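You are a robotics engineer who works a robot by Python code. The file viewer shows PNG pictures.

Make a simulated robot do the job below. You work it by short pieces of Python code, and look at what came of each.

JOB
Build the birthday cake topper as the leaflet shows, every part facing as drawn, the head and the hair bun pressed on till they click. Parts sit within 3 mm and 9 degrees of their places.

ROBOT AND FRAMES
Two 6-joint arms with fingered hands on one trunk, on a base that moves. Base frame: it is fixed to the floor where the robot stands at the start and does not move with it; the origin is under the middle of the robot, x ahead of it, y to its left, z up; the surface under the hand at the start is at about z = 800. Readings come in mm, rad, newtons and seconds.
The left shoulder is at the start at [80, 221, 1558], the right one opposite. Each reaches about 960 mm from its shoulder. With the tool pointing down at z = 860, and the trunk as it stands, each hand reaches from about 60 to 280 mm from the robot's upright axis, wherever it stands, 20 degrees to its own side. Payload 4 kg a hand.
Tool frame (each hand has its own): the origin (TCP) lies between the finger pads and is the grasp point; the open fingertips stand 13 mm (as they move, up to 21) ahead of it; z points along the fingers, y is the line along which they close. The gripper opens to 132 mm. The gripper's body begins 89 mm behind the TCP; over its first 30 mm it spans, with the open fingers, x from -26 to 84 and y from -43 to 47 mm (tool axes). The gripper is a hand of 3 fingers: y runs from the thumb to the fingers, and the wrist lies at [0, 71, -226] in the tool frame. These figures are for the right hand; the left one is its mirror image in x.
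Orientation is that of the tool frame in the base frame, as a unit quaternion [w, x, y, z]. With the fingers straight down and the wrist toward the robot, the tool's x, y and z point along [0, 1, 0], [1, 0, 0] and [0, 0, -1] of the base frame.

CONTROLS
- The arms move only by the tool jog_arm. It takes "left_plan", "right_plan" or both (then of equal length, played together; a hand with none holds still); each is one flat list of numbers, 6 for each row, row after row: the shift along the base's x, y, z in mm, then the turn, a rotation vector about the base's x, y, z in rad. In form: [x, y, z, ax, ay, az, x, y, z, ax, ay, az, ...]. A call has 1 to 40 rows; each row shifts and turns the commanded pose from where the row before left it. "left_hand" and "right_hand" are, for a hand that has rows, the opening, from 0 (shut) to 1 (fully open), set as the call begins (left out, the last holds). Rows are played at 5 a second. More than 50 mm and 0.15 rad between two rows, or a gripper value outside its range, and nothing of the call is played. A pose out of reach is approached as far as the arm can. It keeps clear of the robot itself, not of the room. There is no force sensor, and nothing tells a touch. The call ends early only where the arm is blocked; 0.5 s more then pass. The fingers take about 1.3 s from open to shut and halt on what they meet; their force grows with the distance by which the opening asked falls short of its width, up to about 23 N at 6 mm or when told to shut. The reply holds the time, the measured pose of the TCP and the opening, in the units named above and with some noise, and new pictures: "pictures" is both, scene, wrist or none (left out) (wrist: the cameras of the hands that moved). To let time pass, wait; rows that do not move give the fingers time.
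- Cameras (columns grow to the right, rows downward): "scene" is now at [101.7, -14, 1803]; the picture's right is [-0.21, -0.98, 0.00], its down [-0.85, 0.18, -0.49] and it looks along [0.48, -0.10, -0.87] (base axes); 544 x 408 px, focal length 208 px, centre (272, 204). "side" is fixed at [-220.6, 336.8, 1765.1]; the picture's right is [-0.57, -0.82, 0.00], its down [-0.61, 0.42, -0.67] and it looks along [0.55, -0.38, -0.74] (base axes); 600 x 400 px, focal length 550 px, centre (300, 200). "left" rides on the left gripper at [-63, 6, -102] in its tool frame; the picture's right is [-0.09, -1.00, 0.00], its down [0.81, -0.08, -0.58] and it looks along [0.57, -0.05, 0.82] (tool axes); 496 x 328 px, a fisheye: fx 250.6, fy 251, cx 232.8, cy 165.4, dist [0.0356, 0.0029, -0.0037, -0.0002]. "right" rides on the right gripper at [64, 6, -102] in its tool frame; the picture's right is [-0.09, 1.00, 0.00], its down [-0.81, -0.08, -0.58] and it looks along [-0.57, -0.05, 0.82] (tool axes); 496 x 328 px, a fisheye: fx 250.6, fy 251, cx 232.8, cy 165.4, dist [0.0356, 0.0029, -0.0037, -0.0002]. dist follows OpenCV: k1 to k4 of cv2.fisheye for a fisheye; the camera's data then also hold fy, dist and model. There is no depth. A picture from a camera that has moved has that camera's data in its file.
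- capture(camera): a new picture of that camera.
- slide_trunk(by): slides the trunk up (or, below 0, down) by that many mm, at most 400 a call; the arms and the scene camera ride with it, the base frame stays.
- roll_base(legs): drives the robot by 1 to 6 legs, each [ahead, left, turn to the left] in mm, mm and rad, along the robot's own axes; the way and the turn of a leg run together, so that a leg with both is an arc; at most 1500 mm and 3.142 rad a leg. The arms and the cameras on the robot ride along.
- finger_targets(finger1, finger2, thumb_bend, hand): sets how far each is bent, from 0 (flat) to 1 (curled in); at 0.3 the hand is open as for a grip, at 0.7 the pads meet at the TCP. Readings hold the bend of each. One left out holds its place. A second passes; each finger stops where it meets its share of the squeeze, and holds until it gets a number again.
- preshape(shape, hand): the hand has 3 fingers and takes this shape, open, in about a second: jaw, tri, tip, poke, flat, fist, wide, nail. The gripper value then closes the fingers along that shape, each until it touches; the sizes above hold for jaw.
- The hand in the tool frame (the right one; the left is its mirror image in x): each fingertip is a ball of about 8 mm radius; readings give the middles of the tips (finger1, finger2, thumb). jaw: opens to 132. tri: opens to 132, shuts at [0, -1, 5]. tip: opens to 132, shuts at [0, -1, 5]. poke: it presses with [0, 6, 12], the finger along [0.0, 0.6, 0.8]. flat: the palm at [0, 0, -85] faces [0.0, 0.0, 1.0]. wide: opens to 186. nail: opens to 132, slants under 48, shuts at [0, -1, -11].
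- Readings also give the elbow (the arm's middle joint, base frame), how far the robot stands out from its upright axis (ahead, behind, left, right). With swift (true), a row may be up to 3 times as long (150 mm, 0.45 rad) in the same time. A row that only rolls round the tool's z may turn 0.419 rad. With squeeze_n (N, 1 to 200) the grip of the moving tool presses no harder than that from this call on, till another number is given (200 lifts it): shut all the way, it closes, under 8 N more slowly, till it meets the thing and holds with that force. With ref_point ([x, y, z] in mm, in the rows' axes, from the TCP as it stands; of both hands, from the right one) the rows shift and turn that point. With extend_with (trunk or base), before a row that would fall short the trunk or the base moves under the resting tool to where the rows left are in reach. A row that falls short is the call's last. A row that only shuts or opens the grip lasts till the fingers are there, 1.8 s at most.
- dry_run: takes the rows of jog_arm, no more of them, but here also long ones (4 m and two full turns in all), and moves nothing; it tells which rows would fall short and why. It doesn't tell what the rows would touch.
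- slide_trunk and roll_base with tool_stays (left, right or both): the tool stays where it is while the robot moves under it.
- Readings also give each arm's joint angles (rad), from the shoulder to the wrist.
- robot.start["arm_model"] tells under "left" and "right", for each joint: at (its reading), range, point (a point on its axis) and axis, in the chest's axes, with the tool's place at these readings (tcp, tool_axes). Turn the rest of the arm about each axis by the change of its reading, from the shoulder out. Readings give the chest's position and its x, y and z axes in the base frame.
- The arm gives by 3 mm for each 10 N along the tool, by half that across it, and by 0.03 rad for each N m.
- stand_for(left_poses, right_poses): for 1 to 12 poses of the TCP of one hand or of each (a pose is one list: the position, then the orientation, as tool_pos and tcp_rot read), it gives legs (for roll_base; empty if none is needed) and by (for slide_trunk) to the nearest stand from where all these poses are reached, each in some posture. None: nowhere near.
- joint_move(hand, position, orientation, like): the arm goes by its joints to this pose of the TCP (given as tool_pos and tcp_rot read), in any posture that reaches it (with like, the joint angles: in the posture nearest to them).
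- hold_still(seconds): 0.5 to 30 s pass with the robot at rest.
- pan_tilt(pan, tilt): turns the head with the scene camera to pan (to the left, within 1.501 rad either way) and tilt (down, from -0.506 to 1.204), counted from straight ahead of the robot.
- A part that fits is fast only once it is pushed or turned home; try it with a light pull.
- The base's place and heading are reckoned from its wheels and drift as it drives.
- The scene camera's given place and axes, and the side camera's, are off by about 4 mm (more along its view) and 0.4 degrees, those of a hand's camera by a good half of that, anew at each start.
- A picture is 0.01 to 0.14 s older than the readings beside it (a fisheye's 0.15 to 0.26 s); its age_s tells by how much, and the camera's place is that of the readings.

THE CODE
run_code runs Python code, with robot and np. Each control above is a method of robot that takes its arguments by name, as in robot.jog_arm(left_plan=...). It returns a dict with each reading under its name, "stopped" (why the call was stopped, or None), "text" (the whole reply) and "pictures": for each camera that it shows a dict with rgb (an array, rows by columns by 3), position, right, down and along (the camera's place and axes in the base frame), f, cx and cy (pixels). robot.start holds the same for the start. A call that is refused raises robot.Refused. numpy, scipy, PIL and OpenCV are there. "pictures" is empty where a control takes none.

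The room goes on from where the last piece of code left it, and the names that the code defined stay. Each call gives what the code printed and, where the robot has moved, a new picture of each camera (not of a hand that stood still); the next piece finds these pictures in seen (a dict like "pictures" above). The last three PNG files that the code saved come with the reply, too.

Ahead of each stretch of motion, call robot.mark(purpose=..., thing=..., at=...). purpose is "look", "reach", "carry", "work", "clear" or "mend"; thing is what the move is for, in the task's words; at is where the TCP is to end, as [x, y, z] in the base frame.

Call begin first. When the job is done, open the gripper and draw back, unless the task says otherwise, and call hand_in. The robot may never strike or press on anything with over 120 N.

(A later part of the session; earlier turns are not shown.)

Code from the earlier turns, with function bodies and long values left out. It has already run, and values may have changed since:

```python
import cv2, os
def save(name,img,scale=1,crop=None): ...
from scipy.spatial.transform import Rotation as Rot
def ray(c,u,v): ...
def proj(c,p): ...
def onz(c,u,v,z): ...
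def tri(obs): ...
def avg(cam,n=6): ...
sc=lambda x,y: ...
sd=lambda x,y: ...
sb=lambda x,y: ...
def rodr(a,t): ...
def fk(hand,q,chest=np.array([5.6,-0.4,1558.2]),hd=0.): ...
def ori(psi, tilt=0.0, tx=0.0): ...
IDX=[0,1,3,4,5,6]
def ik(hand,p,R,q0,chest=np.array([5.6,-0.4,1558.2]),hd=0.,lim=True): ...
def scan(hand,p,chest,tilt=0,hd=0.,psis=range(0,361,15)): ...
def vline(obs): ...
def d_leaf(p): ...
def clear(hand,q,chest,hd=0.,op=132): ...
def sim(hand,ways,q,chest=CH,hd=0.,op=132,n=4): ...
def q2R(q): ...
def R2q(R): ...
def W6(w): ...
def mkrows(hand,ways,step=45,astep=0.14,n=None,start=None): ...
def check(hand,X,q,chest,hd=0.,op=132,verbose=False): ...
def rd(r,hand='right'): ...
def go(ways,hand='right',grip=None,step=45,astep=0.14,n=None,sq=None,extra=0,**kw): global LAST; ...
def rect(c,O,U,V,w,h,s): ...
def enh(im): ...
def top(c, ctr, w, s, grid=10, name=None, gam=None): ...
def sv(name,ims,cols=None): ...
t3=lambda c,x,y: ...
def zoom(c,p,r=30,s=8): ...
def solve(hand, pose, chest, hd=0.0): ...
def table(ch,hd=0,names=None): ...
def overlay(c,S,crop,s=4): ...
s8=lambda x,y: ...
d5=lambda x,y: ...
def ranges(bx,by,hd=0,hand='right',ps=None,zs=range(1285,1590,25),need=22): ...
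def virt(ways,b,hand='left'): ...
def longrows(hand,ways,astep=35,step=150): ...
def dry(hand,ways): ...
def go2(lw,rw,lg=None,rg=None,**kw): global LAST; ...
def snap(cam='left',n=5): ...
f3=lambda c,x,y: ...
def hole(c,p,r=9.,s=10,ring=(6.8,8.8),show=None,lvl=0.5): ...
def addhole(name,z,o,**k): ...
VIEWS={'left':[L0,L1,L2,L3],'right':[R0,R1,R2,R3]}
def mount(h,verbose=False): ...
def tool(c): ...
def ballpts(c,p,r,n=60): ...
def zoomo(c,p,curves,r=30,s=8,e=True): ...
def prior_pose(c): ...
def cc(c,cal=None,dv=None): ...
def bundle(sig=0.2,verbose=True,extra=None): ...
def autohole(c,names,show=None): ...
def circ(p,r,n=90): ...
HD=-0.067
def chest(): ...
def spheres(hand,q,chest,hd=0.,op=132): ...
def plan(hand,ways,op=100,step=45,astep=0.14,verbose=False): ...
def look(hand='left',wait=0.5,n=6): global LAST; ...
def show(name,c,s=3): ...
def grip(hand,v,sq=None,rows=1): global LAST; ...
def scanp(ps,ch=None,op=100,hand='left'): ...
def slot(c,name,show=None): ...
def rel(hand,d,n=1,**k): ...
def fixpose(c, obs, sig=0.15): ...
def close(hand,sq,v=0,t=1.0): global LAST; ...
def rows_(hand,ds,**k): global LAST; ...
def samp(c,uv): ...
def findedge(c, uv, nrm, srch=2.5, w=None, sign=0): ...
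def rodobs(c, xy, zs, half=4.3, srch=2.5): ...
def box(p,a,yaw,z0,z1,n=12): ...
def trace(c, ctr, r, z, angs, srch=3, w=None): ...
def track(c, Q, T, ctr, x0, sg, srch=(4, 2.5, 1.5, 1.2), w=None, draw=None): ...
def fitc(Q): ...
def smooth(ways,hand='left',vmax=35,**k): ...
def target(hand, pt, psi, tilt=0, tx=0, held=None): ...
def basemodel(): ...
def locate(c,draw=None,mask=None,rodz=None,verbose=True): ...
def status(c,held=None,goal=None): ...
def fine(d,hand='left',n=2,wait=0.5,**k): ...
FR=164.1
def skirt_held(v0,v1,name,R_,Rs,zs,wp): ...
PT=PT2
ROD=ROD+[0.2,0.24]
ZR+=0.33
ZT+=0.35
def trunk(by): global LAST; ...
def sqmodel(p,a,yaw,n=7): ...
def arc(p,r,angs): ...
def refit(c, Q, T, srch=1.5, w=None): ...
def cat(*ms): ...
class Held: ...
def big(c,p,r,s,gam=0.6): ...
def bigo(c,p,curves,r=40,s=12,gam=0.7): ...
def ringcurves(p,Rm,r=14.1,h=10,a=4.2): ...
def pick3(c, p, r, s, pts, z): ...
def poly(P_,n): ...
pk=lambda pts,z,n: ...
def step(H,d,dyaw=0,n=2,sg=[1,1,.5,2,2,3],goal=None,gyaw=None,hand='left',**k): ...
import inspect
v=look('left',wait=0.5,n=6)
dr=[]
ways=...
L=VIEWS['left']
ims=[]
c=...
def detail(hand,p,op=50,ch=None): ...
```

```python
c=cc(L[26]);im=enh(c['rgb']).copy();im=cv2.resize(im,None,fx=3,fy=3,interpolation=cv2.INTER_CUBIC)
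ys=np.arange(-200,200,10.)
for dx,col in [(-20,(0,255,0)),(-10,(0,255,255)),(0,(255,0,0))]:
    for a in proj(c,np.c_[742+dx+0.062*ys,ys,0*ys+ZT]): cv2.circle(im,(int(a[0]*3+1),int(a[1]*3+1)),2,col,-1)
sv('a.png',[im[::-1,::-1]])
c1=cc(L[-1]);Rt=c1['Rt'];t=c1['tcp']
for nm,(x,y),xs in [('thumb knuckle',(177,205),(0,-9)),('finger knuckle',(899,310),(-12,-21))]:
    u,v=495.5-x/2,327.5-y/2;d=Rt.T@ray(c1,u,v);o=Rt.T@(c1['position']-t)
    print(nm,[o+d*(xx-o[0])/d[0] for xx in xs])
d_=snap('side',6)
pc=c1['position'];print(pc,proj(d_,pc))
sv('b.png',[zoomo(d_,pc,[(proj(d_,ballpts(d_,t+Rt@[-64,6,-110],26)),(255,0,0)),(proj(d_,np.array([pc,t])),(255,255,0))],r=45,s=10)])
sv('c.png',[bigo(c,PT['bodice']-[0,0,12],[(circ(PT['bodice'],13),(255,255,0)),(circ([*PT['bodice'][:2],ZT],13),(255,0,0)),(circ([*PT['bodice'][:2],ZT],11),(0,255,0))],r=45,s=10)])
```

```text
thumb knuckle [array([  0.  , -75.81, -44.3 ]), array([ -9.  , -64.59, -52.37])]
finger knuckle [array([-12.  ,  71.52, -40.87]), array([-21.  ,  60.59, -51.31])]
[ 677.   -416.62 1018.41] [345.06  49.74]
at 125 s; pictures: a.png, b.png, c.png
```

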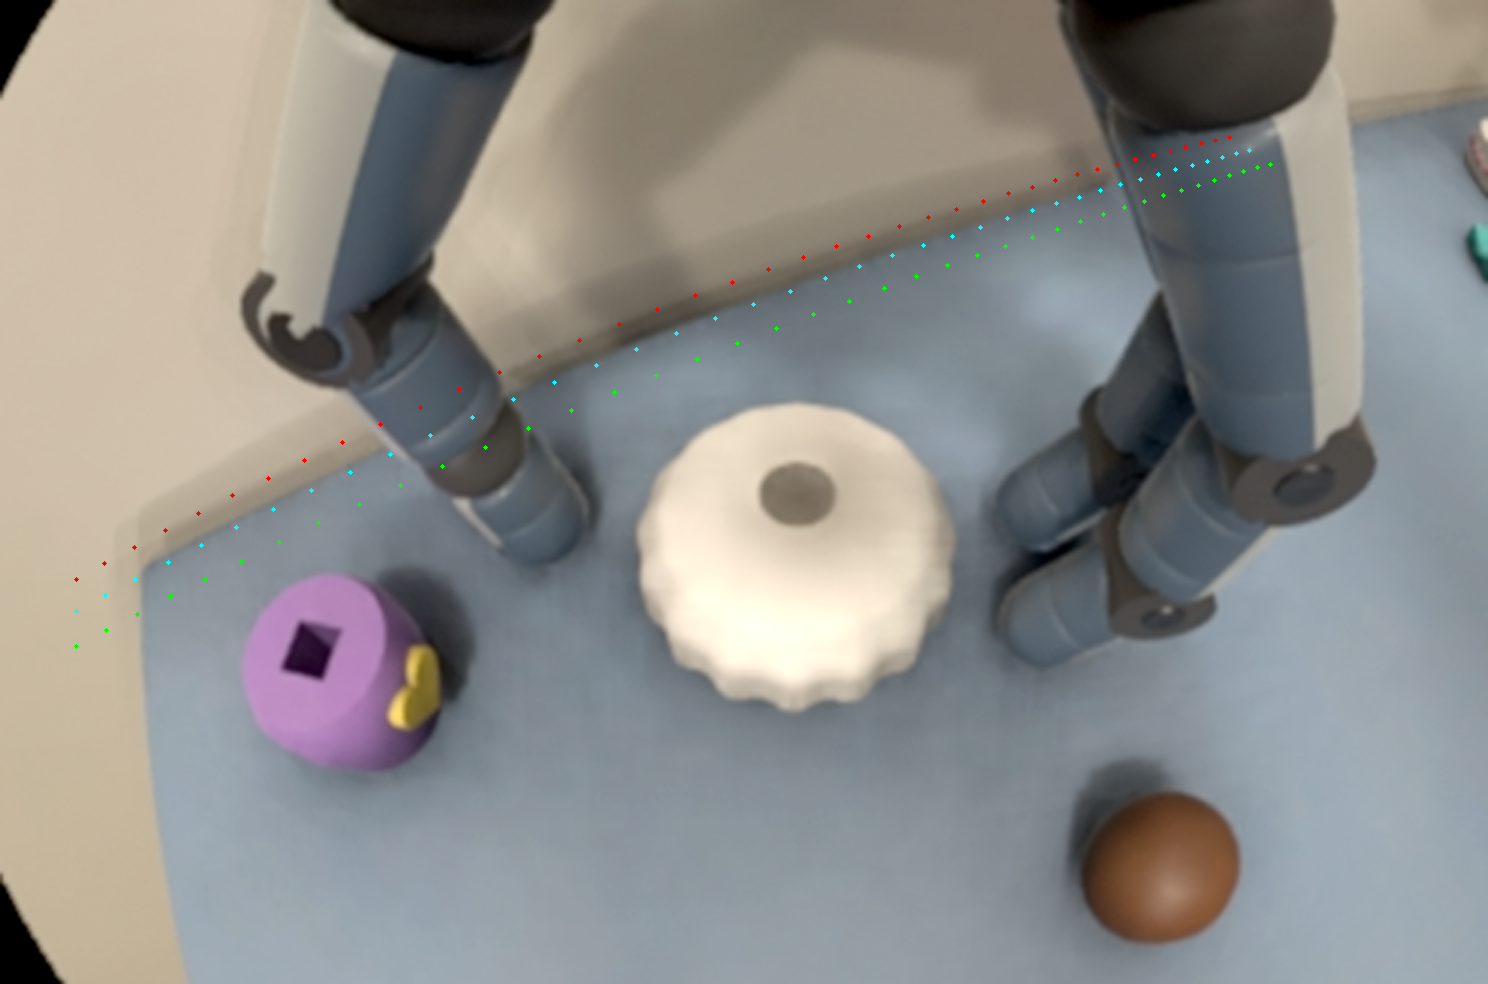

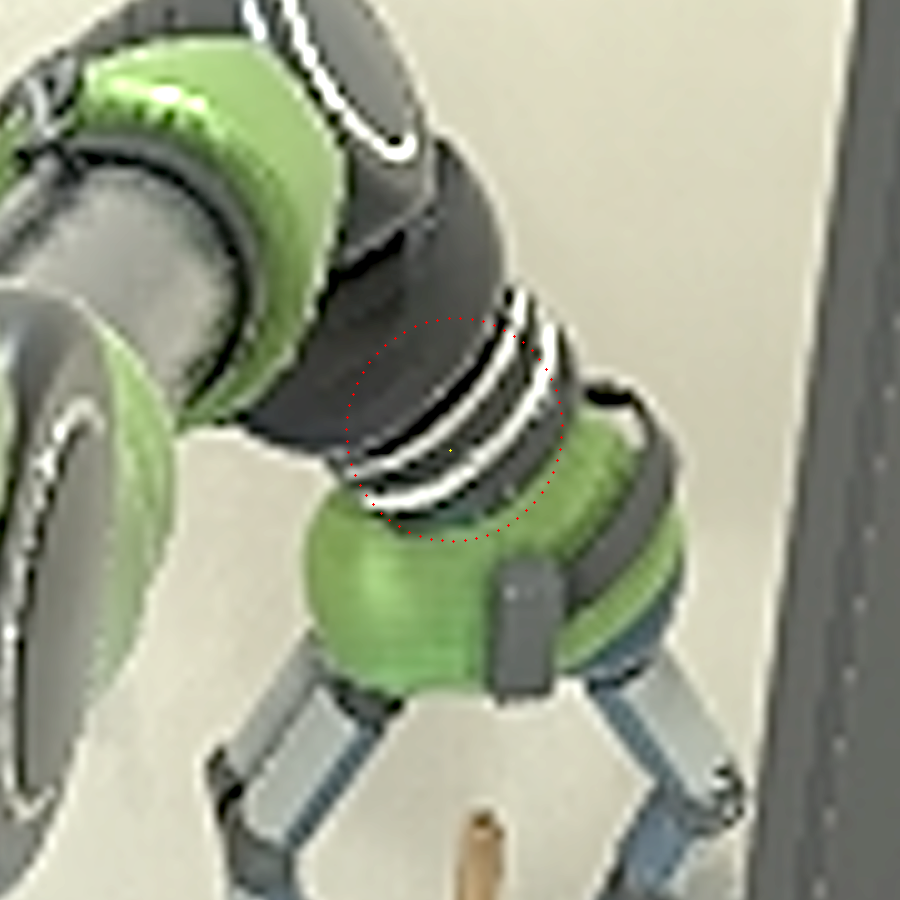

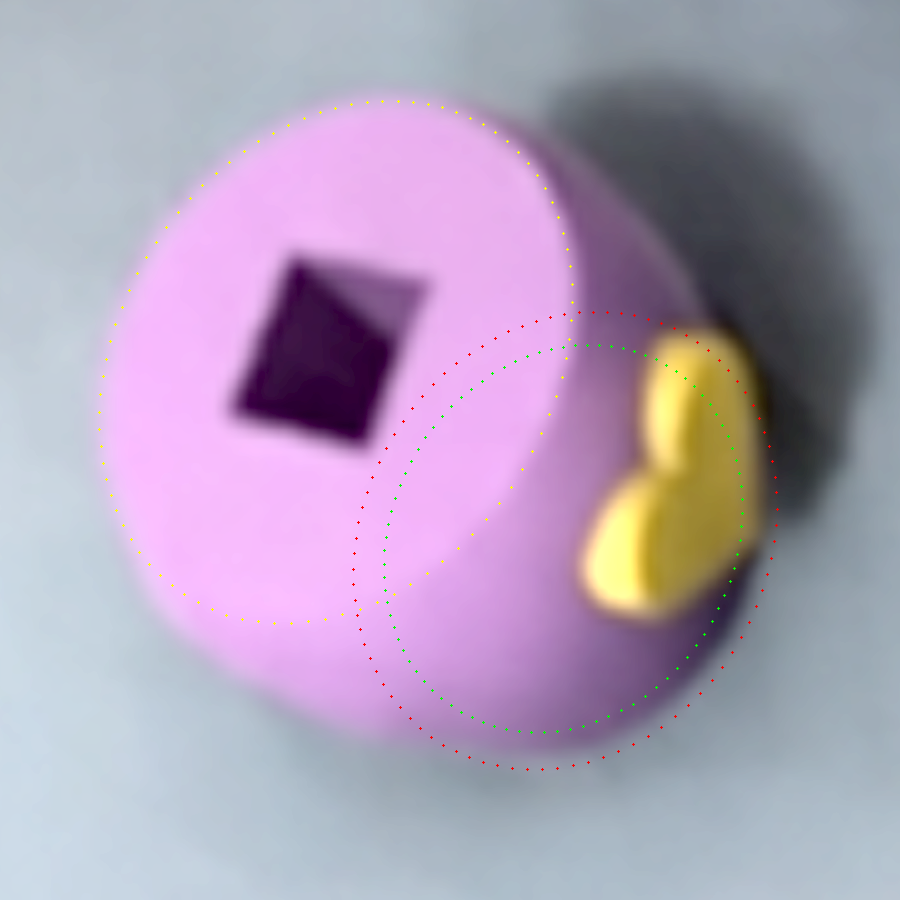

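```python
c=cc(L[26]);o=[];print(hole(c,PT['bodice'],show=o))
for ps in (-100,):
    detail('left',[683.3,118.1,820,ps,0,0])
ways=[[617.2,-391.6,972,63.3,0,0],[590,-320,995,52,0,-3],[560,-120,965,-20,0,-10],[625,70,915,-85,0,-3],[676,114,885,-100,0,0],[683.3,118.1,865,-100,0,0]]
plan('left',ways,op=56,verbose=True)
```

```text
(array([392.01, 110.69]), array([683.26, 118.13, 823.29]), np.float64(68.21000000000001), np.float64(-38.5654258254763))
[683.3, 118.1, 820, -100, 0, 0] e 0 m 0.73 5 arm 20.0 body,cam,tips,knuckles [ 22. 104.  58.  50.  47.  71.  45.] [-0.02  0.07  1.19 -0.73 -1.28 -1.43]
[ 617. -392.  912.   63.    0.    0.] [-0.79  0.51  0.83  0.71 -1.15  1.73] 0.2 [ 13. 155. 108.]
[ 617. -392.  958.   63.    0.    0.] [-0.79  0.47  1.04  0.67 -1.28  1.84] 0.2 [ 13. 155. 107.]
[ 614. -384.  980.   62.    0.   -0.] [-0.79  0.44  1.16  0.66 -1.36  1.88] 0.0 [ 18. 163. 105.]
[ 597. -341.  993.   56.    0.   -2.] [-0.77  0.33  1.36  0.64 -1.53  1.84] 0.0 [ 38. 207. 101.]
[ 588. -309.  995.   49.    0.   -3.] [-0.74  0.27  1.46  0.64 -1.64  1.75] 0.0 [ 47. 242. 103.]
[ 582. -284.  994.   43.    0.   -4.] [-0.72  0.23  1.52  0.63 -1.73  1.65] 0.0 [ 51. 261. 106.]
[ 578. -263.  992.   36.    0.   -5.] [-0.71  0.19  1.56  0.62 -1.82  1.55] 0.0 [ 56. 276. 110.]
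[ 574. -243.  990.   29.    0.   -6.] [-0.69  0.16  1.6   0.6  -1.9   1.43] 0.0 [ 61. 291. 113.]
[ 570. -224.  987.   22.    0.   -7.] [-0.68  0.13  1.64  0.56 -1.97  1.31] 0.0 [ 66. 305. 107.]
[ 567. -207.  984.   15.    0.   -8.] [-0.66  0.1   1.67  0.52 -2.03  1.17] 2.3 [ 71. 319. 101.]
[ 564. -190.  980.    8.    0.   -9.] [-0.65  0.07  1.69  0.47 -2.03  1.03] 24.3 [ 76. 330. 106.]
[ 563. -173.  976.    1.    0.   -9.] [-0.63  0.04  1.72  0.41 -2.03  0.87] 44.3 [ 81. 343. 112.]
[ 561. -155.  972.   -6.    0.  -10.] [-0.61  0.01  1.75  0.34 -2.03  0.7 ] 61.8 [ 79. 358. 119.]
[ 560. -137.  969.  -14.    0.  -10.] [-0.58 -0.02  1.77  0.26 -2.03  0.52] 76.0 [ 74. 376. 122.]
[ 560. -118.  965.  -21.    0.  -10.] [-0.55 -0.05  1.8   0.17 -2.03  0.33] 86.2 [ 71. 398. 128.]
[561. -98. 961. -28.   0. -10.] [-0.52 -0.08  1.82  0.07 -2.03  0.13] 91.3 [ 69. 422. 125.]
[564. -78. 957. -35.   0.  -9.] [-0.48 -0.09  1.82 -0.04 -2.03 -0.08] 90.0 [ 69. 450. 123.]
[568. -58. 953. -42.   0.  -9.] [-0.43 -0.11  1.82 -0.15 -2.03 -0.29] 81.4 [ 71. 479. 127.]
[574. -37. 948. -49.   0.  -8.] [-0.39 -0.11  1.8  -0.25 -2.03 -0.49] 65.5 [ 75. 497. 138.]
[582. -17. 943. -55.   0.  -7.] [-0.34 -0.12  1.79 -0.35 -2.03 -0.68] 43.3 [ 80. 513. 154.]
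[590.   4. 938. -62.   0.  -6.] [-0.29 -0.12  1.76 -0.43 -2.03 -0.86] 15.9 [ 74. 528. 171.]
[600.  24. 932. -69.   0.  -5.] [-0.25 -0.11  1.74 -0.51 -1.99 -1.02] 0.0 [ 69. 543. 180.]
[610.  44. 925. -76.   0.  -4.] [-0.2  -0.11  1.71 -0.57 -1.89 -1.17] 0.0 [ 64. 558. 183.]
[622.  65. 917. -83.   0.  -3.] [-0.15 -0.1   1.68 -0.61 -1.78 -1.3 ] 0.0 [ 59. 573. 187.]
[640.  87. 908. -91.   0.  -2.] [-0.1  -0.08  1.63 -0.66 -1.65 -1.44] 0.0 [ 51. 589. 190.]
[667. 108. 894. -99.   0.  -0.] [-0.05 -0.03  1.53 -0.7  -1.49 -1.55] 0.0 [ 34. 606. 191.]
[ 683.  118.  865. -100.    0.    0.] [-0.02  0.02  1.38 -0.71 -1.39 -1.53] 0.0 [ 20. 610. 190.]
26 rows; clear [ 13. 155. 101.] err 91.3 q [-0.02  0.02  1.38 -0.71 -1.39 -1.53] | left hand would fall short: row 9, 10, 11, 12, 13, 14, 15, 16, 17, 18, 19, 20, 21, 22, 23, 24, 25 (row 9: joint 5 at its end (1 is at the shoulder); short by 5.0 mm and 0.035 rad; another posture of the arm reaches the last pose; with extend_with the robot loo
at 125 s; pictures: scene, side
```

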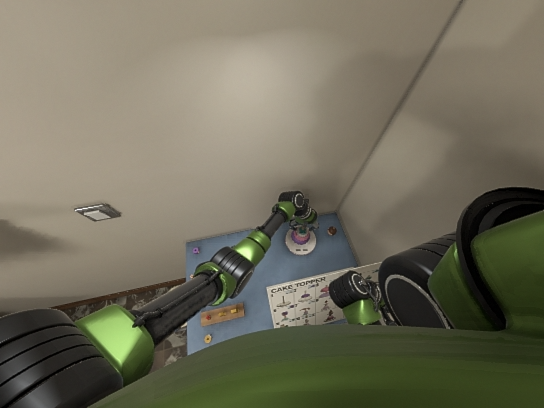

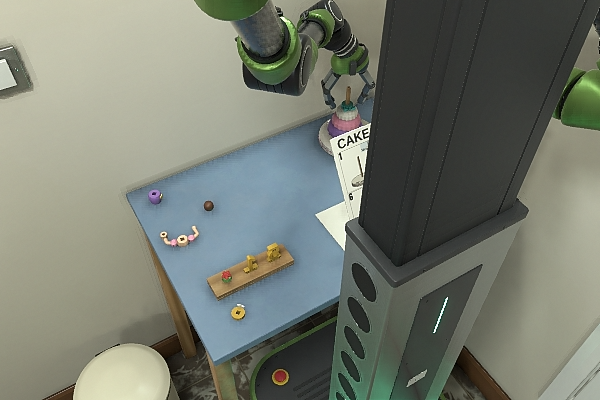

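```python
ways=[[617.2,-391.6,972,63.3,0,0],[595,-320,988,54,0,-4],[575,-220,950,20,0,-14],[572,-110,915,-20,0,-19],[590,-10,900,-58,0,-11],[635,75,895,-88,0,-2],[676,114,885,-100,0,0],[683.3,118.1,865,-100,0,0]]
plan('left',ways,op=56,verbose=True)
```

```text
[ 617. -392.  912.   63.    0.    0.] [-0.79  0.51  0.83  0.71 -1.15  1.73] 0.2 [ 13. 155. 108.]
[ 617. -392.  958.   63.    0.    0.] [-0.79  0.47  1.04  0.67 -1.28  1.84] 0.2 [ 13. 155. 107.]
[ 615. -384.  978.   62.    0.   -0.] [-0.79  0.44  1.15  0.66 -1.35  1.88] 0.0 [ 17. 163. 105.]
[ 601. -340.  987.   57.    0.   -3.] [-0.76  0.33  1.34  0.63 -1.5   1.84] 0.0 [ 37. 207. 100.]
[ 592. -308.  987.   51.    0.   -5.] [-0.75  0.27  1.44  0.61 -1.61  1.77] 0.0 [ 47. 241. 101.]
[ 587. -286.  982.   45.    0.   -7.] [-0.74  0.23  1.49  0.58 -1.68  1.68] 0.0 [ 56. 258. 103.]
[ 582. -267.  974.   38.    0.   -9.] [-0.74  0.2   1.51  0.54 -1.74  1.57] 0.0 [ 65. 269. 102.]
[ 578. -250.  964.   32.    0.  -11.] [-0.74  0.16  1.54  0.5  -1.79  1.44] 0.0 [ 74. 280. 102.]
[ 576. -232.  955.   25.    0.  -13.] [-0.73  0.12  1.56  0.46 -1.82  1.31] 0.0 [ 82. 293. 103.]
[ 575. -213.  948.   18.    0.  -14.] [-0.72  0.08  1.59  0.41 -1.86  1.18] 0.0 [ 88. 310. 107.]
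[ 574. -194.  941.   11.    0.  -16.] [-0.7   0.04  1.62  0.37 -1.9   1.03] 0.0 [ 91. 328. 106.]
[ 573. -175.  934.    4.    0.  -17.] [-0.67 -0.    1.64  0.31 -1.92  0.88] 0.0 [ 94. 348. 102.]
[ 573. -156.  928.   -3.    0.  -18.] [-0.64 -0.04  1.67  0.25 -1.93  0.72] 0.0 [ 98. 370.  99.]
[ 572. -138.  922.  -10.    0.  -19.] [-0.61 -0.08  1.7   0.19 -1.94  0.55] 0.0 [100. 392. 102.]
[ 572. -119.  917.  -17.    0.  -19.] [-0.57 -0.12  1.72  0.13 -1.95  0.37] 0.0 [101. 415. 108.]
[ 572. -101.  913.  -23.    0.  -19.] [-0.52 -0.14  1.73  0.07 -1.95  0.19] 0.0 [102. 439. 104.]
[574. -83. 910. -30.   0. -18.] [-0.47 -0.15  1.73  0.   -1.96  0.01] 0.0 [102. 463. 107.]
[576. -66. 907. -37.   0. -17.] [-0.42 -0.16  1.72 -0.07 -1.97 -0.17] 0.0 [100. 486. 116.]
[580. -48. 904. -44.   0. -15.] [-0.37 -0.15  1.71 -0.15 -1.98 -0.35] 0.0 [ 97. 508. 129.]
[585. -30. 902. -50.   0. -13.] [-0.33 -0.14  1.69 -0.23 -1.97 -0.53] 0.0 [ 89. 519. 145.]
[589. -12. 900. -57.   0. -11.] [-0.29 -0.13  1.68 -0.31 -1.95 -0.69] 0.0 [ 82. 530. 162.]
[595.   6. 899. -64.   0.  -9.] [-0.26 -0.12  1.66 -0.39 -1.91 -0.85] 0.0 [ 77. 540. 178.]
[603.  24. 898. -70.   0.  -7.] [-0.23 -0.11  1.64 -0.47 -1.87 -1.  ] 0.0 [ 70. 549. 179.]
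[613.  42. 897. -77.   0.  -5.] [-0.2  -0.09  1.62 -0.55 -1.81 -1.13] 0.0 [ 63. 558. 180.]
[625.  61. 896. -83.   0.  -3.] [-0.16 -0.08  1.6  -0.61 -1.73 -1.26] 0.0 [ 56. 569. 182.]
[641.  82. 894. -91.   0.  -2.] [-0.12 -0.07  1.57 -0.66 -1.63 -1.39] 0.0 [ 48. 584. 186.]
[667. 107. 889. -99.   0.  -0.] [-0.06 -0.03  1.51 -0.7  -1.49 -1.54] 0.0 [ 34. 605. 190.]
[ 683.  118.  865. -100.    0.    0.] [-0.02  0.02  1.38 -0.71 -1.39 -1.53] 0.0 [ 20. 610. 190.]
27 rows; clear [ 13. 155.  99.] err 0.2 q [-0.02  0.02  1.38 -0.71 -1.39 -1.53] | every row is in reach
at 125 s; pictures: scene, side
```

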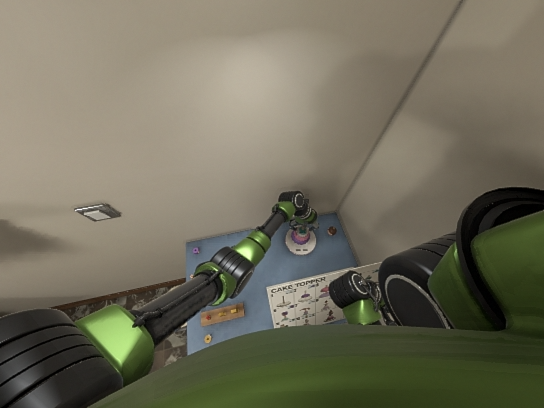

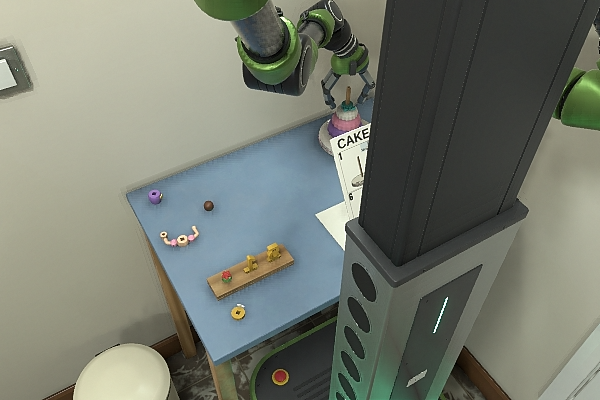

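```python
robot.mark(purpose='reach',thing='bodice',at=[683,118,817])
ways=[[617.2,-391.6,974,63.3,0,0],[595,-320,990,54,0,-4],[575,-220,950,20,0,-14],[572,-110,915,-20,0,-19],[590,-10,900,-58,0,-11],[635,75,890,-88,0,-2],[676,114,872,-100,0,0],[683.3,118.1,845,-100,0,0]]
if plan('left',ways,op=56):
    go(ways,'left')
    B0=look('left',0.5,8);c=cc(B0);show('a.png',B0,2);o=[];print(hole(c,PT['bodice'],show=o));sv('b.png',[bigo(c,PT['bodice']-[0,0,12],[(circ(PT['bodice'],13),(255,255,0))],r=45,s=9),o[0]])
```

```text
27 rows; clear [ 13. 155.  99.] err 0.2 q [-0.02  0.04  1.3  -0.72 -1.34 -1.49] | every row is in reach
t 131.3 stop None pos [682.0, 119.0, 846.0] dpos [-1.3  0.9  1. ] drot [-0.21  0.25 -0.33] open 56.0 chest [205.0, -130.5, 1556.0] q [-0.02  0.02  1.33 -0.71 -1.35 -1.5 ]
look [682.21 118.   845.92] d [-1.09 -0.1   0.92] drot [-0.14  0.24 -0.35] open 56.0 tips [[-12.2, 34.7, 4.8], [12.4, 36.1, 5.0], [-0.7, -36.8, 4.6]] chest z 1556.0
(array([231.31, 134.06]), array([683.25, 117.23, 823.29]), np.float64(70.96000000000001), np.float64(-38.958398900853396))
at 132 s; pictures: scene, left, side, a.png, b.png
```

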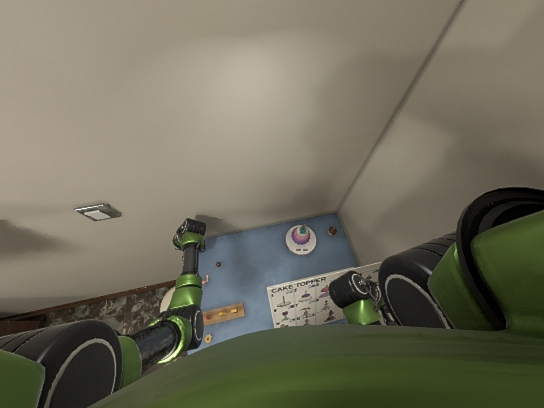

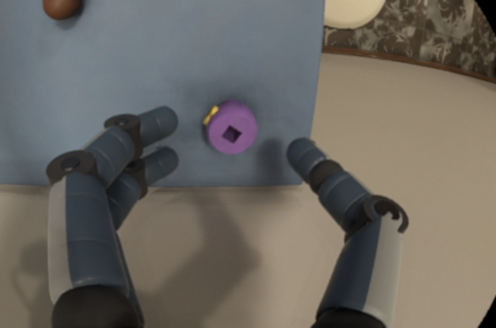

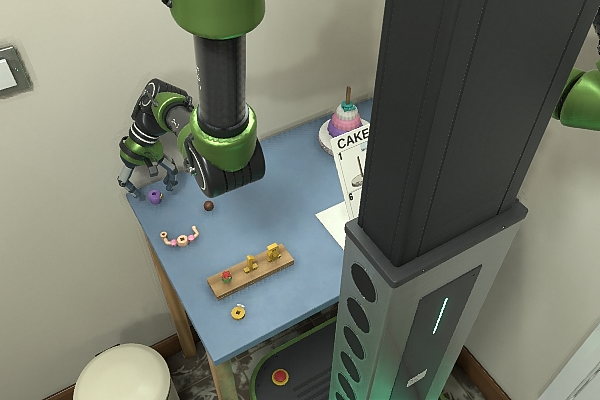

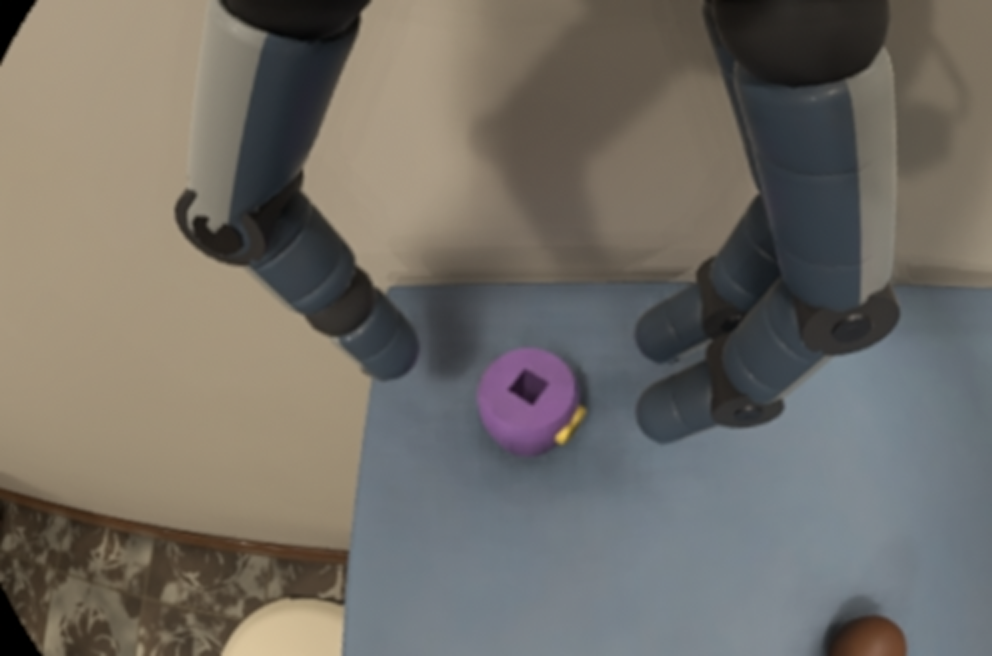

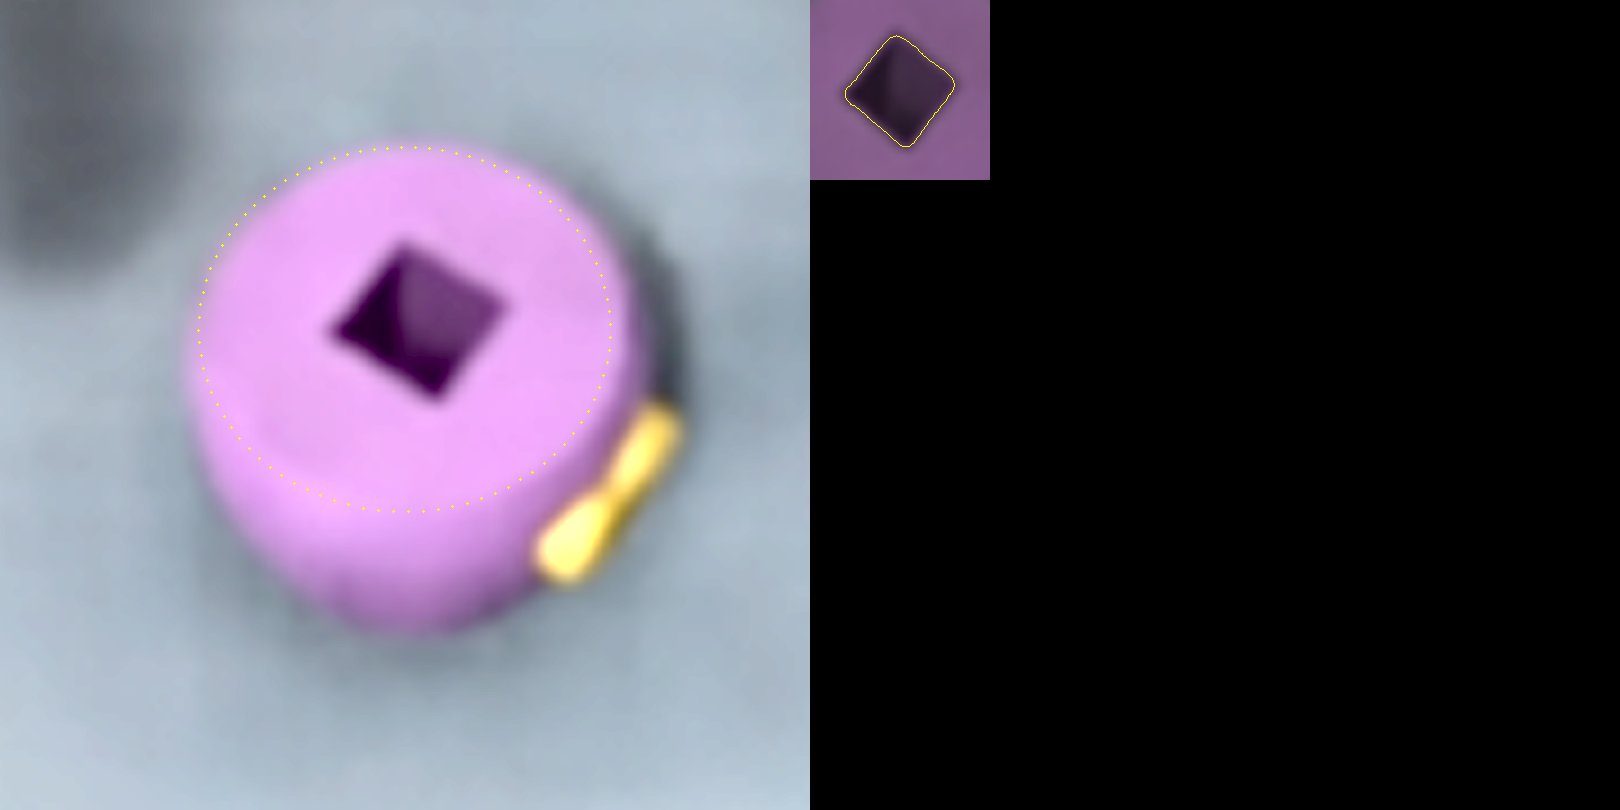

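```python
go([[684.0,116.6,816.8,-100,0,0]],'left',grip=0.34,n=3,sq=16)
B1=look('left',0.5,8);c=cc(B1);o=[];print(hole(c,PT['bodice'],show=o));show('a.png',B1,2)
```

```text
t 132.9 stop None pos [683.7, 116.3, 817.9] dpos [-0.3 -0.3  1.1] drot [-0.21  0.25 -0.33] open 45.7 chest [205.2, -130.6, 1556.0] q [-0.03  0.06  1.2  -0.73 -1.29 -1.43]
look [683.78 116.18 817.55] d [-0.22 -0.42  0.75] drot [-0.1   0.28 -0.36] open 45.7 tips [[-11.6, 30.3, 4.8], [12.1, 31.7, 5.2], [-0.4, -32.3, 4.4]] chest z 1556.0
(array([234.5 , 157.88]), array([682.51, 117.31, 823.29]), np.float64(70.15), np.float64(-39.215451562865915))
at 133 s; pictures: scene, left, side, a.png
```

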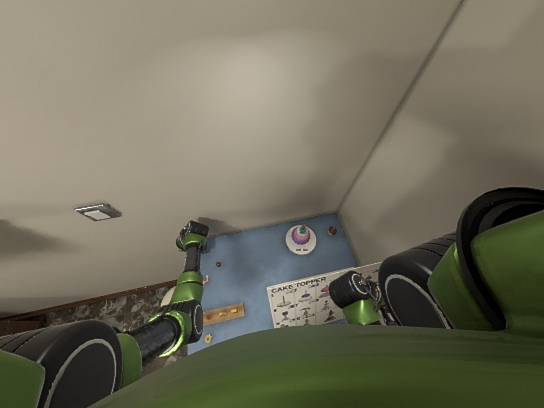

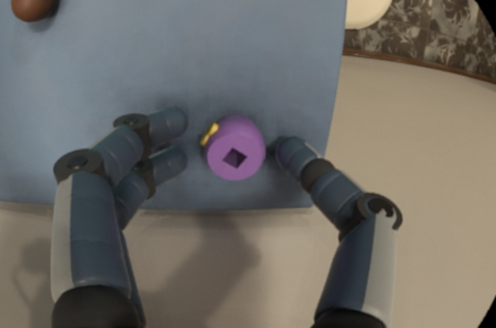

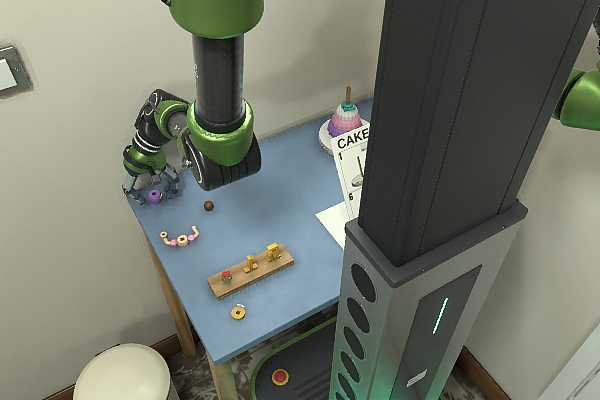

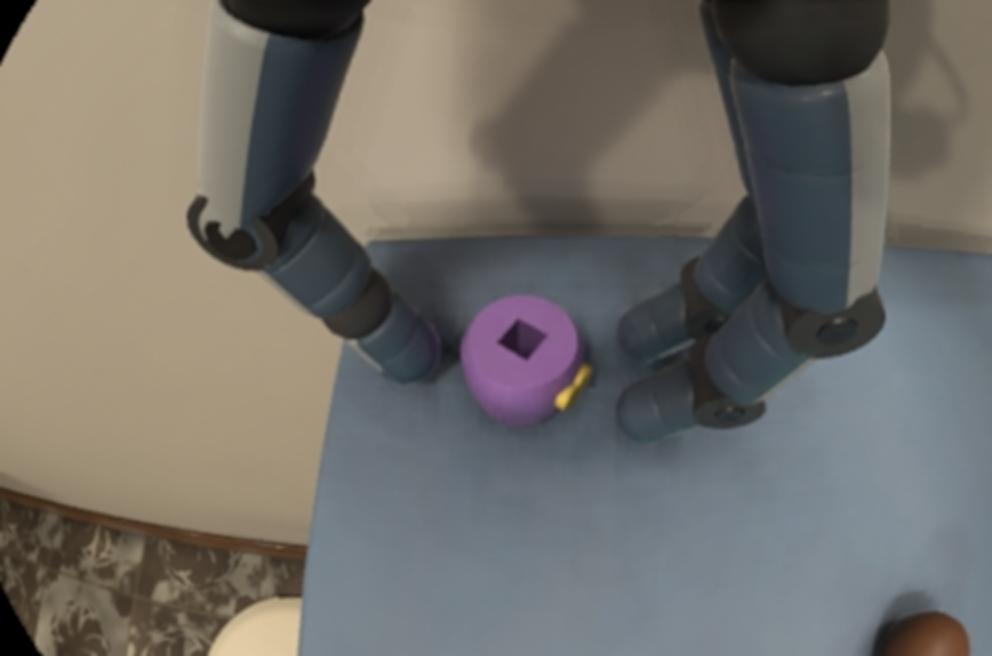

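```python
c=cc(B1);_,pb,_,yb=hole(c,PT['bodice'])
Q1,T1=trace(c,pb,13,pb[2],np.arange(-100,82,6),srch=2.5);print(fitc(Q1))
Qb,Tb=cat(sqmodel(pb,4.2,yb),(Q1,T1))
HB=Held(B1,Qb,Tb,pb,yb-90,r=45)
close('left',16)
B2=look('left',0,8);HB.see(B2,None);i1=HB.im
robot.mark(purpose='carry',thing='bodice',at=[613,-392.6,924])
rows_('left',[(0,0,2),(0,0,4),(0,0,7),(-1,0,10)])
B3=look('left',0.5,8);HB.see(B3,None);sv('a.png',[i1,HB.im]);print(Rot.from_matrix(HB.R).as_euler('xyz',degrees=True))
```

```text
(array([682.6 , 117.26,  12.92]), np.float64(0.06004599922959564))
track [ 0.35 -0.15 -0.45  0.9  -0.13 -0.46] sd [0.33 0.06 0.5  0.69 0.71 1.2 ] n 59 / 59 mad px 0.05
t 135.2 stop None pos [683.9, 116.1, 817.4] dpos [-0.1 -0.5  0.6] drot [-0.21  0.25 -0.33] open 24.0 chest [205.0, -130.5, 1556.0] q [-0.03  0.06  1.2  -0.73 -1.29 -1.43]
[[-12.2, 20.2, 4.3], [12.6, 18.8, 5.1], [0.2, -19.1, 2.6]] [0.63, 0.64, 0.63]
   136.2 23.6 [[-12.2, 20.2, 4.3], [12.5, 17.3, 5.4], [0.2, -19.1, 2.6]] [684.0, 116.1, 817.5]
   136.7 23.6 [[-12.2, 20.2, 4.3], [12.5, 17.3, 5.4], [0.2, -19.1, 2.6]] [683.9, 116.1, 817.5]
look [684.08 116.08 817.45] d [ 0.08 -0.52  0.65] drot [-0.1   0.27 -0.36] open 23.6 tips [[-12.2, 20.2, 4.3], [12.5, 17.3, 5.4], [0.2, -19.1, 2.6]] chest z 1556.0
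track [  2.25  -1.68  -1.92 -11.99   7.48  -5.73] sd [0.88 0.14 1.32 0.93 1.24 2.49] n 41 / 59 mad px 0.151
in hand [ 0.67  0.3  -4.27]
t 138.0 stop None pos [682.3, 117.6, 840.7] dpos [-0.7  1.   0.9] drot [-0.09  0.24 -0.44] open 23.6 chest [204.9, -130.5, 1556.0] q [-0.03  0.04  1.3  -0.72 -1.34 -1.48]
look [682.52 117.81 839.85] d [-0.48  1.21  0.05] drot [ 0.01  0.18 -0.3 ] open 23.6 tips [[-12.2, 20.2, 4.3], [12.5, 17.3, 5.4], [0.2, -19.1, 2.6]] chest z 1556.0
track [-1.84 -3.67  1.73  2.95 -0.05 -0.82] sd [0.36 0.08 0.55 0.75 0.8  1.28] n 59 / 59 mad px 0.087
in hand [-3.01  3.   -7.9 ]
[178.79  -1.79 119.23]
at 139 s; pictures: scene, left, side, a.png
```

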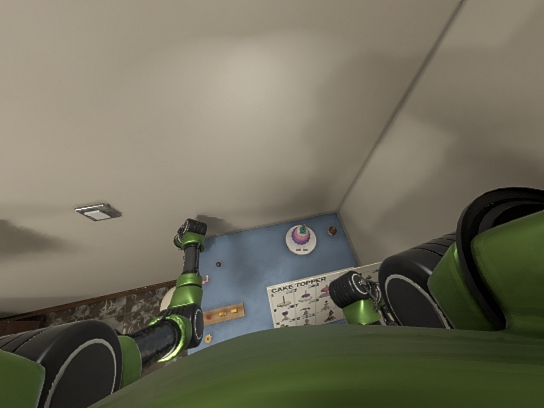

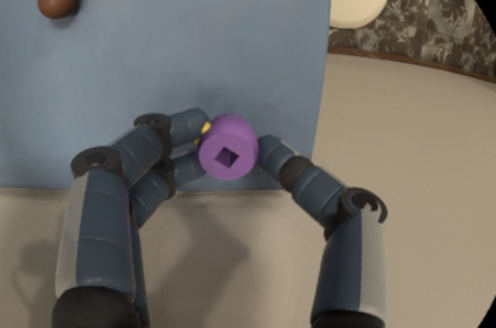

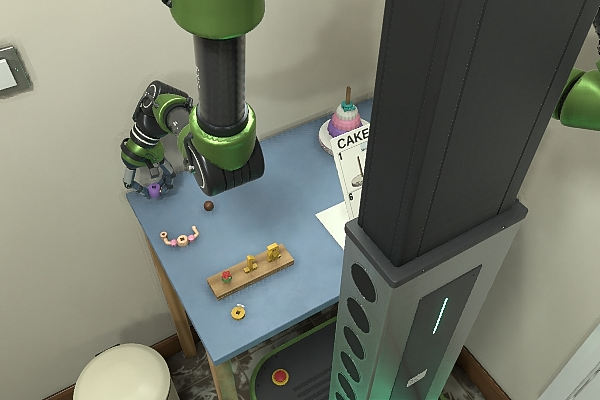

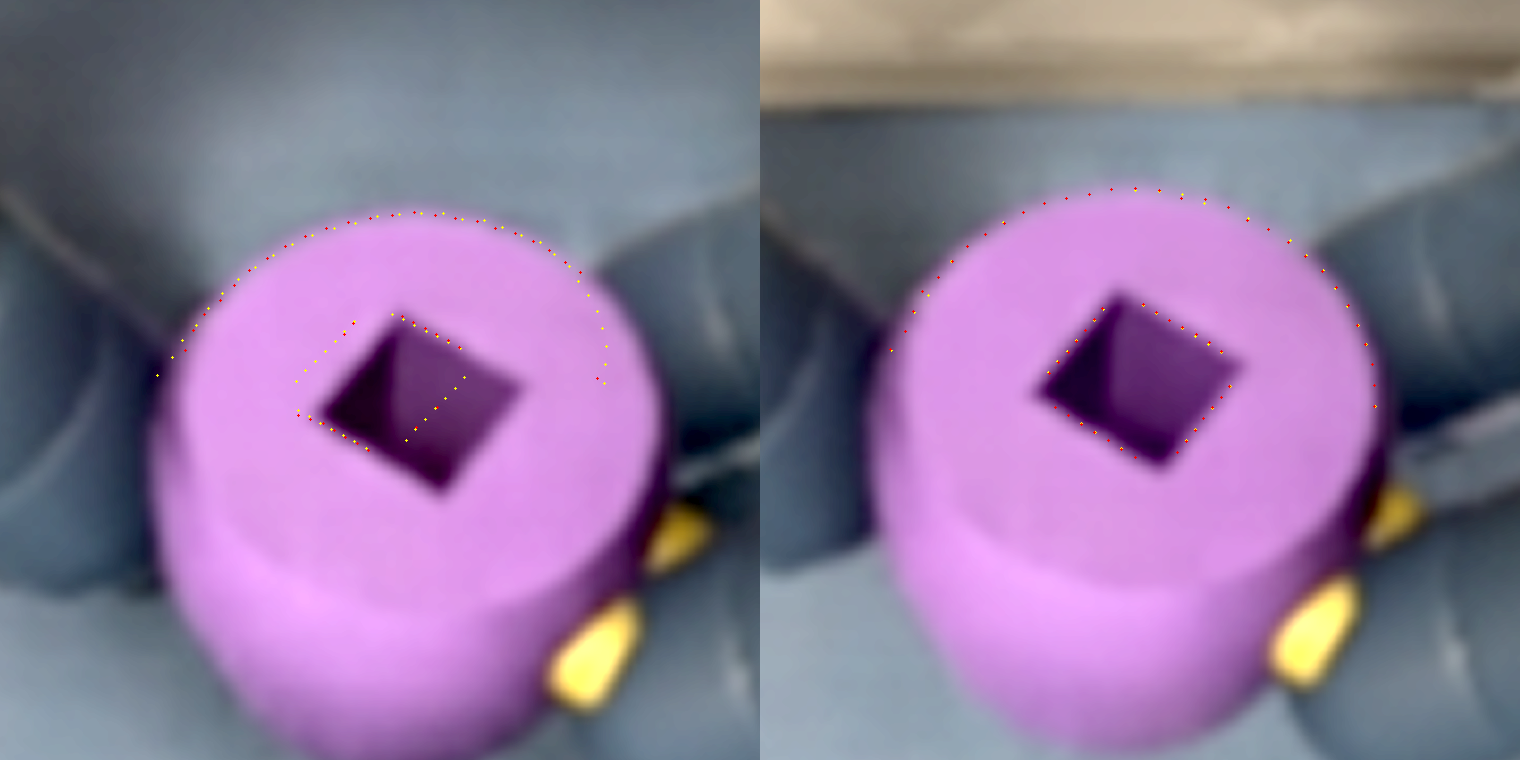

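```python
c=cc(B1);W=np.array([1,-1.6,0.9])/1.5
Q2,T2=trace(c,pb,12,ZT,np.arange(115,228,5),srch=3,w=W);print(fitc(Q2),np.hypot(*(Q2[:,:2]-pb[:2]).T))
Q1,T1=trace(c,pb,13,pb[2],np.arange(-75,56,5),srch=2.5,w=W);print(fitc(Q1),np.hypot(*(Q1[:,:2]-pb[:2]).T))
Q3,T3=trace(c,pb,13,pb[2],np.r_[np.arange(70,130,6),np.arange(205,275,6)],srch=1.5);print(fitc(Q3),np.hypot(*(Q3[:,:2]-pb[:2]).T))
sv('a.png',[bigo(c,pb-[0,0,10],[(Q1,(255,255,0)),(Q2,(255,0,0)),(Q3,(0,255,0))],r=42,s=9,gam=1),bigo(cc(B3),cc(B3)['tcp']+[0,0,-4],[],r=42,s=9,gam=1)])
```

```text
(array([681.83, 117.98,  11.11]), np.float64(0.07751707585478229)) [12.23 12.02 11.98 12.04 12.05 11.98 11.98 12.05 11.7  12.07 11.98 11.93 11.84 11.83 11.55 11.73 11.75 11.44 11.28 11.   11.39 11.29 10.93]
(array([682.6 , 117.18,  12.9 ]), np.float64(0.04114518766570008)) [13.09 13.06 13.05 13.   13.01 13.1  13.11 13.03 12.95 13.05 13.   12.91 13.16 13.08 12.99 12.98 12.99 12.92 13.01 13.04 12.99 12.84 12.87 12.86 12.86 12.9
 12.85]
(array([682.56, 117.36,  13.03]), np.float64(0.0586055610382239)) [13.02 13.17 13.07 12.93 13.34 12.9  12.88 12.97 12.93 12.96 12.99 13.06 12.97 13.03 12.96 12.91 12.96]
at 139 s; pictures: a.png
```

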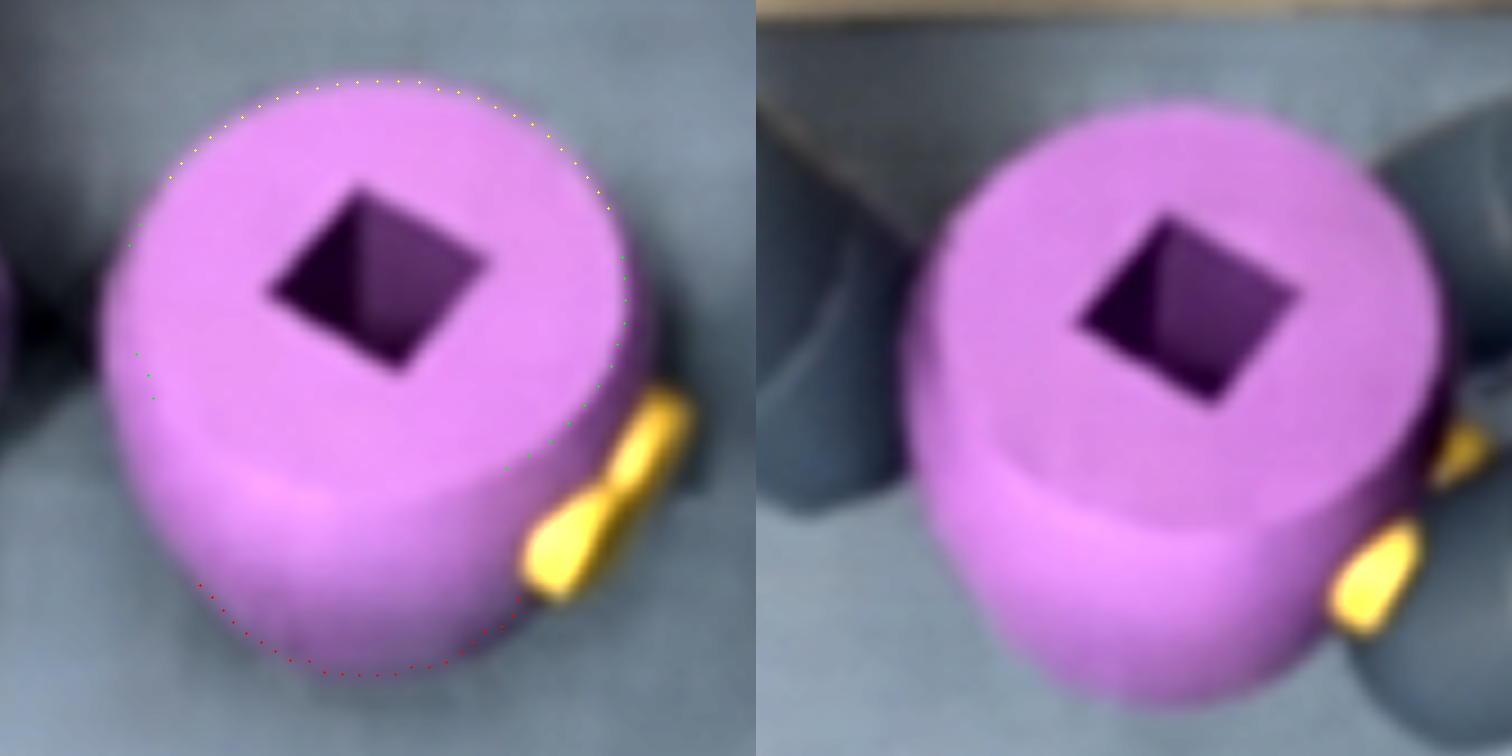

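```python
pb=np.array([682.55,117.3,823.29])
Qb,Tb=cat(sqmodel(pb,4.2,yb),arc(pb,13,np.r_[np.arange(-75,56,5),np.arange(70,120,6),np.arange(215,275,6)]),arc([*pb[:2],ZT],12,np.arange(120,200,4)))
HB=Held(B1,Qb,Tb,pb,yb-90,r=45)
HB.x=np.array([-1.8,-3.6,1.7,2,0,0]);HB.x0*=0
ims=[]
for v in (B2,B3):
    HB.see(v,None,sg=[3,3,3,5,5,5]);ims.append(HB.im);print(HB.R[:,2],HB.p+HB.R@[0,0,-24.1])
sv('a.png',ims)
```

```text
track [ 0.64 -0.16 -0.97  1.42 -1.07 -0.34] sd [0.2  0.06 0.29 0.47 0.36 1.37] n 93 / 94 mad px 0.154
track [-1.51 -3.57  1.09  1.22 -0.44 -0.28] sd [0.15 0.05 0.21 0.42 0.27 1.36] n 88 / 94 mad px 0.087
in hand [-2.29  2.92 -6.81]
[-0.01  0.02 -1.  ] [-2.09  2.32 17.28]
track [-1.42 -3.72  1.03  1.96 -0.63 -0.33] sd [0.16 0.05 0.22 0.42 0.28 1.35] n 93 / 94 mad px 0.11
in hand [-2.17  3.05 -6.75]
[-0.01  0.04 -1.  ] [-1.95  2.13 17.33]
at 139 s; pictures: a.png
```

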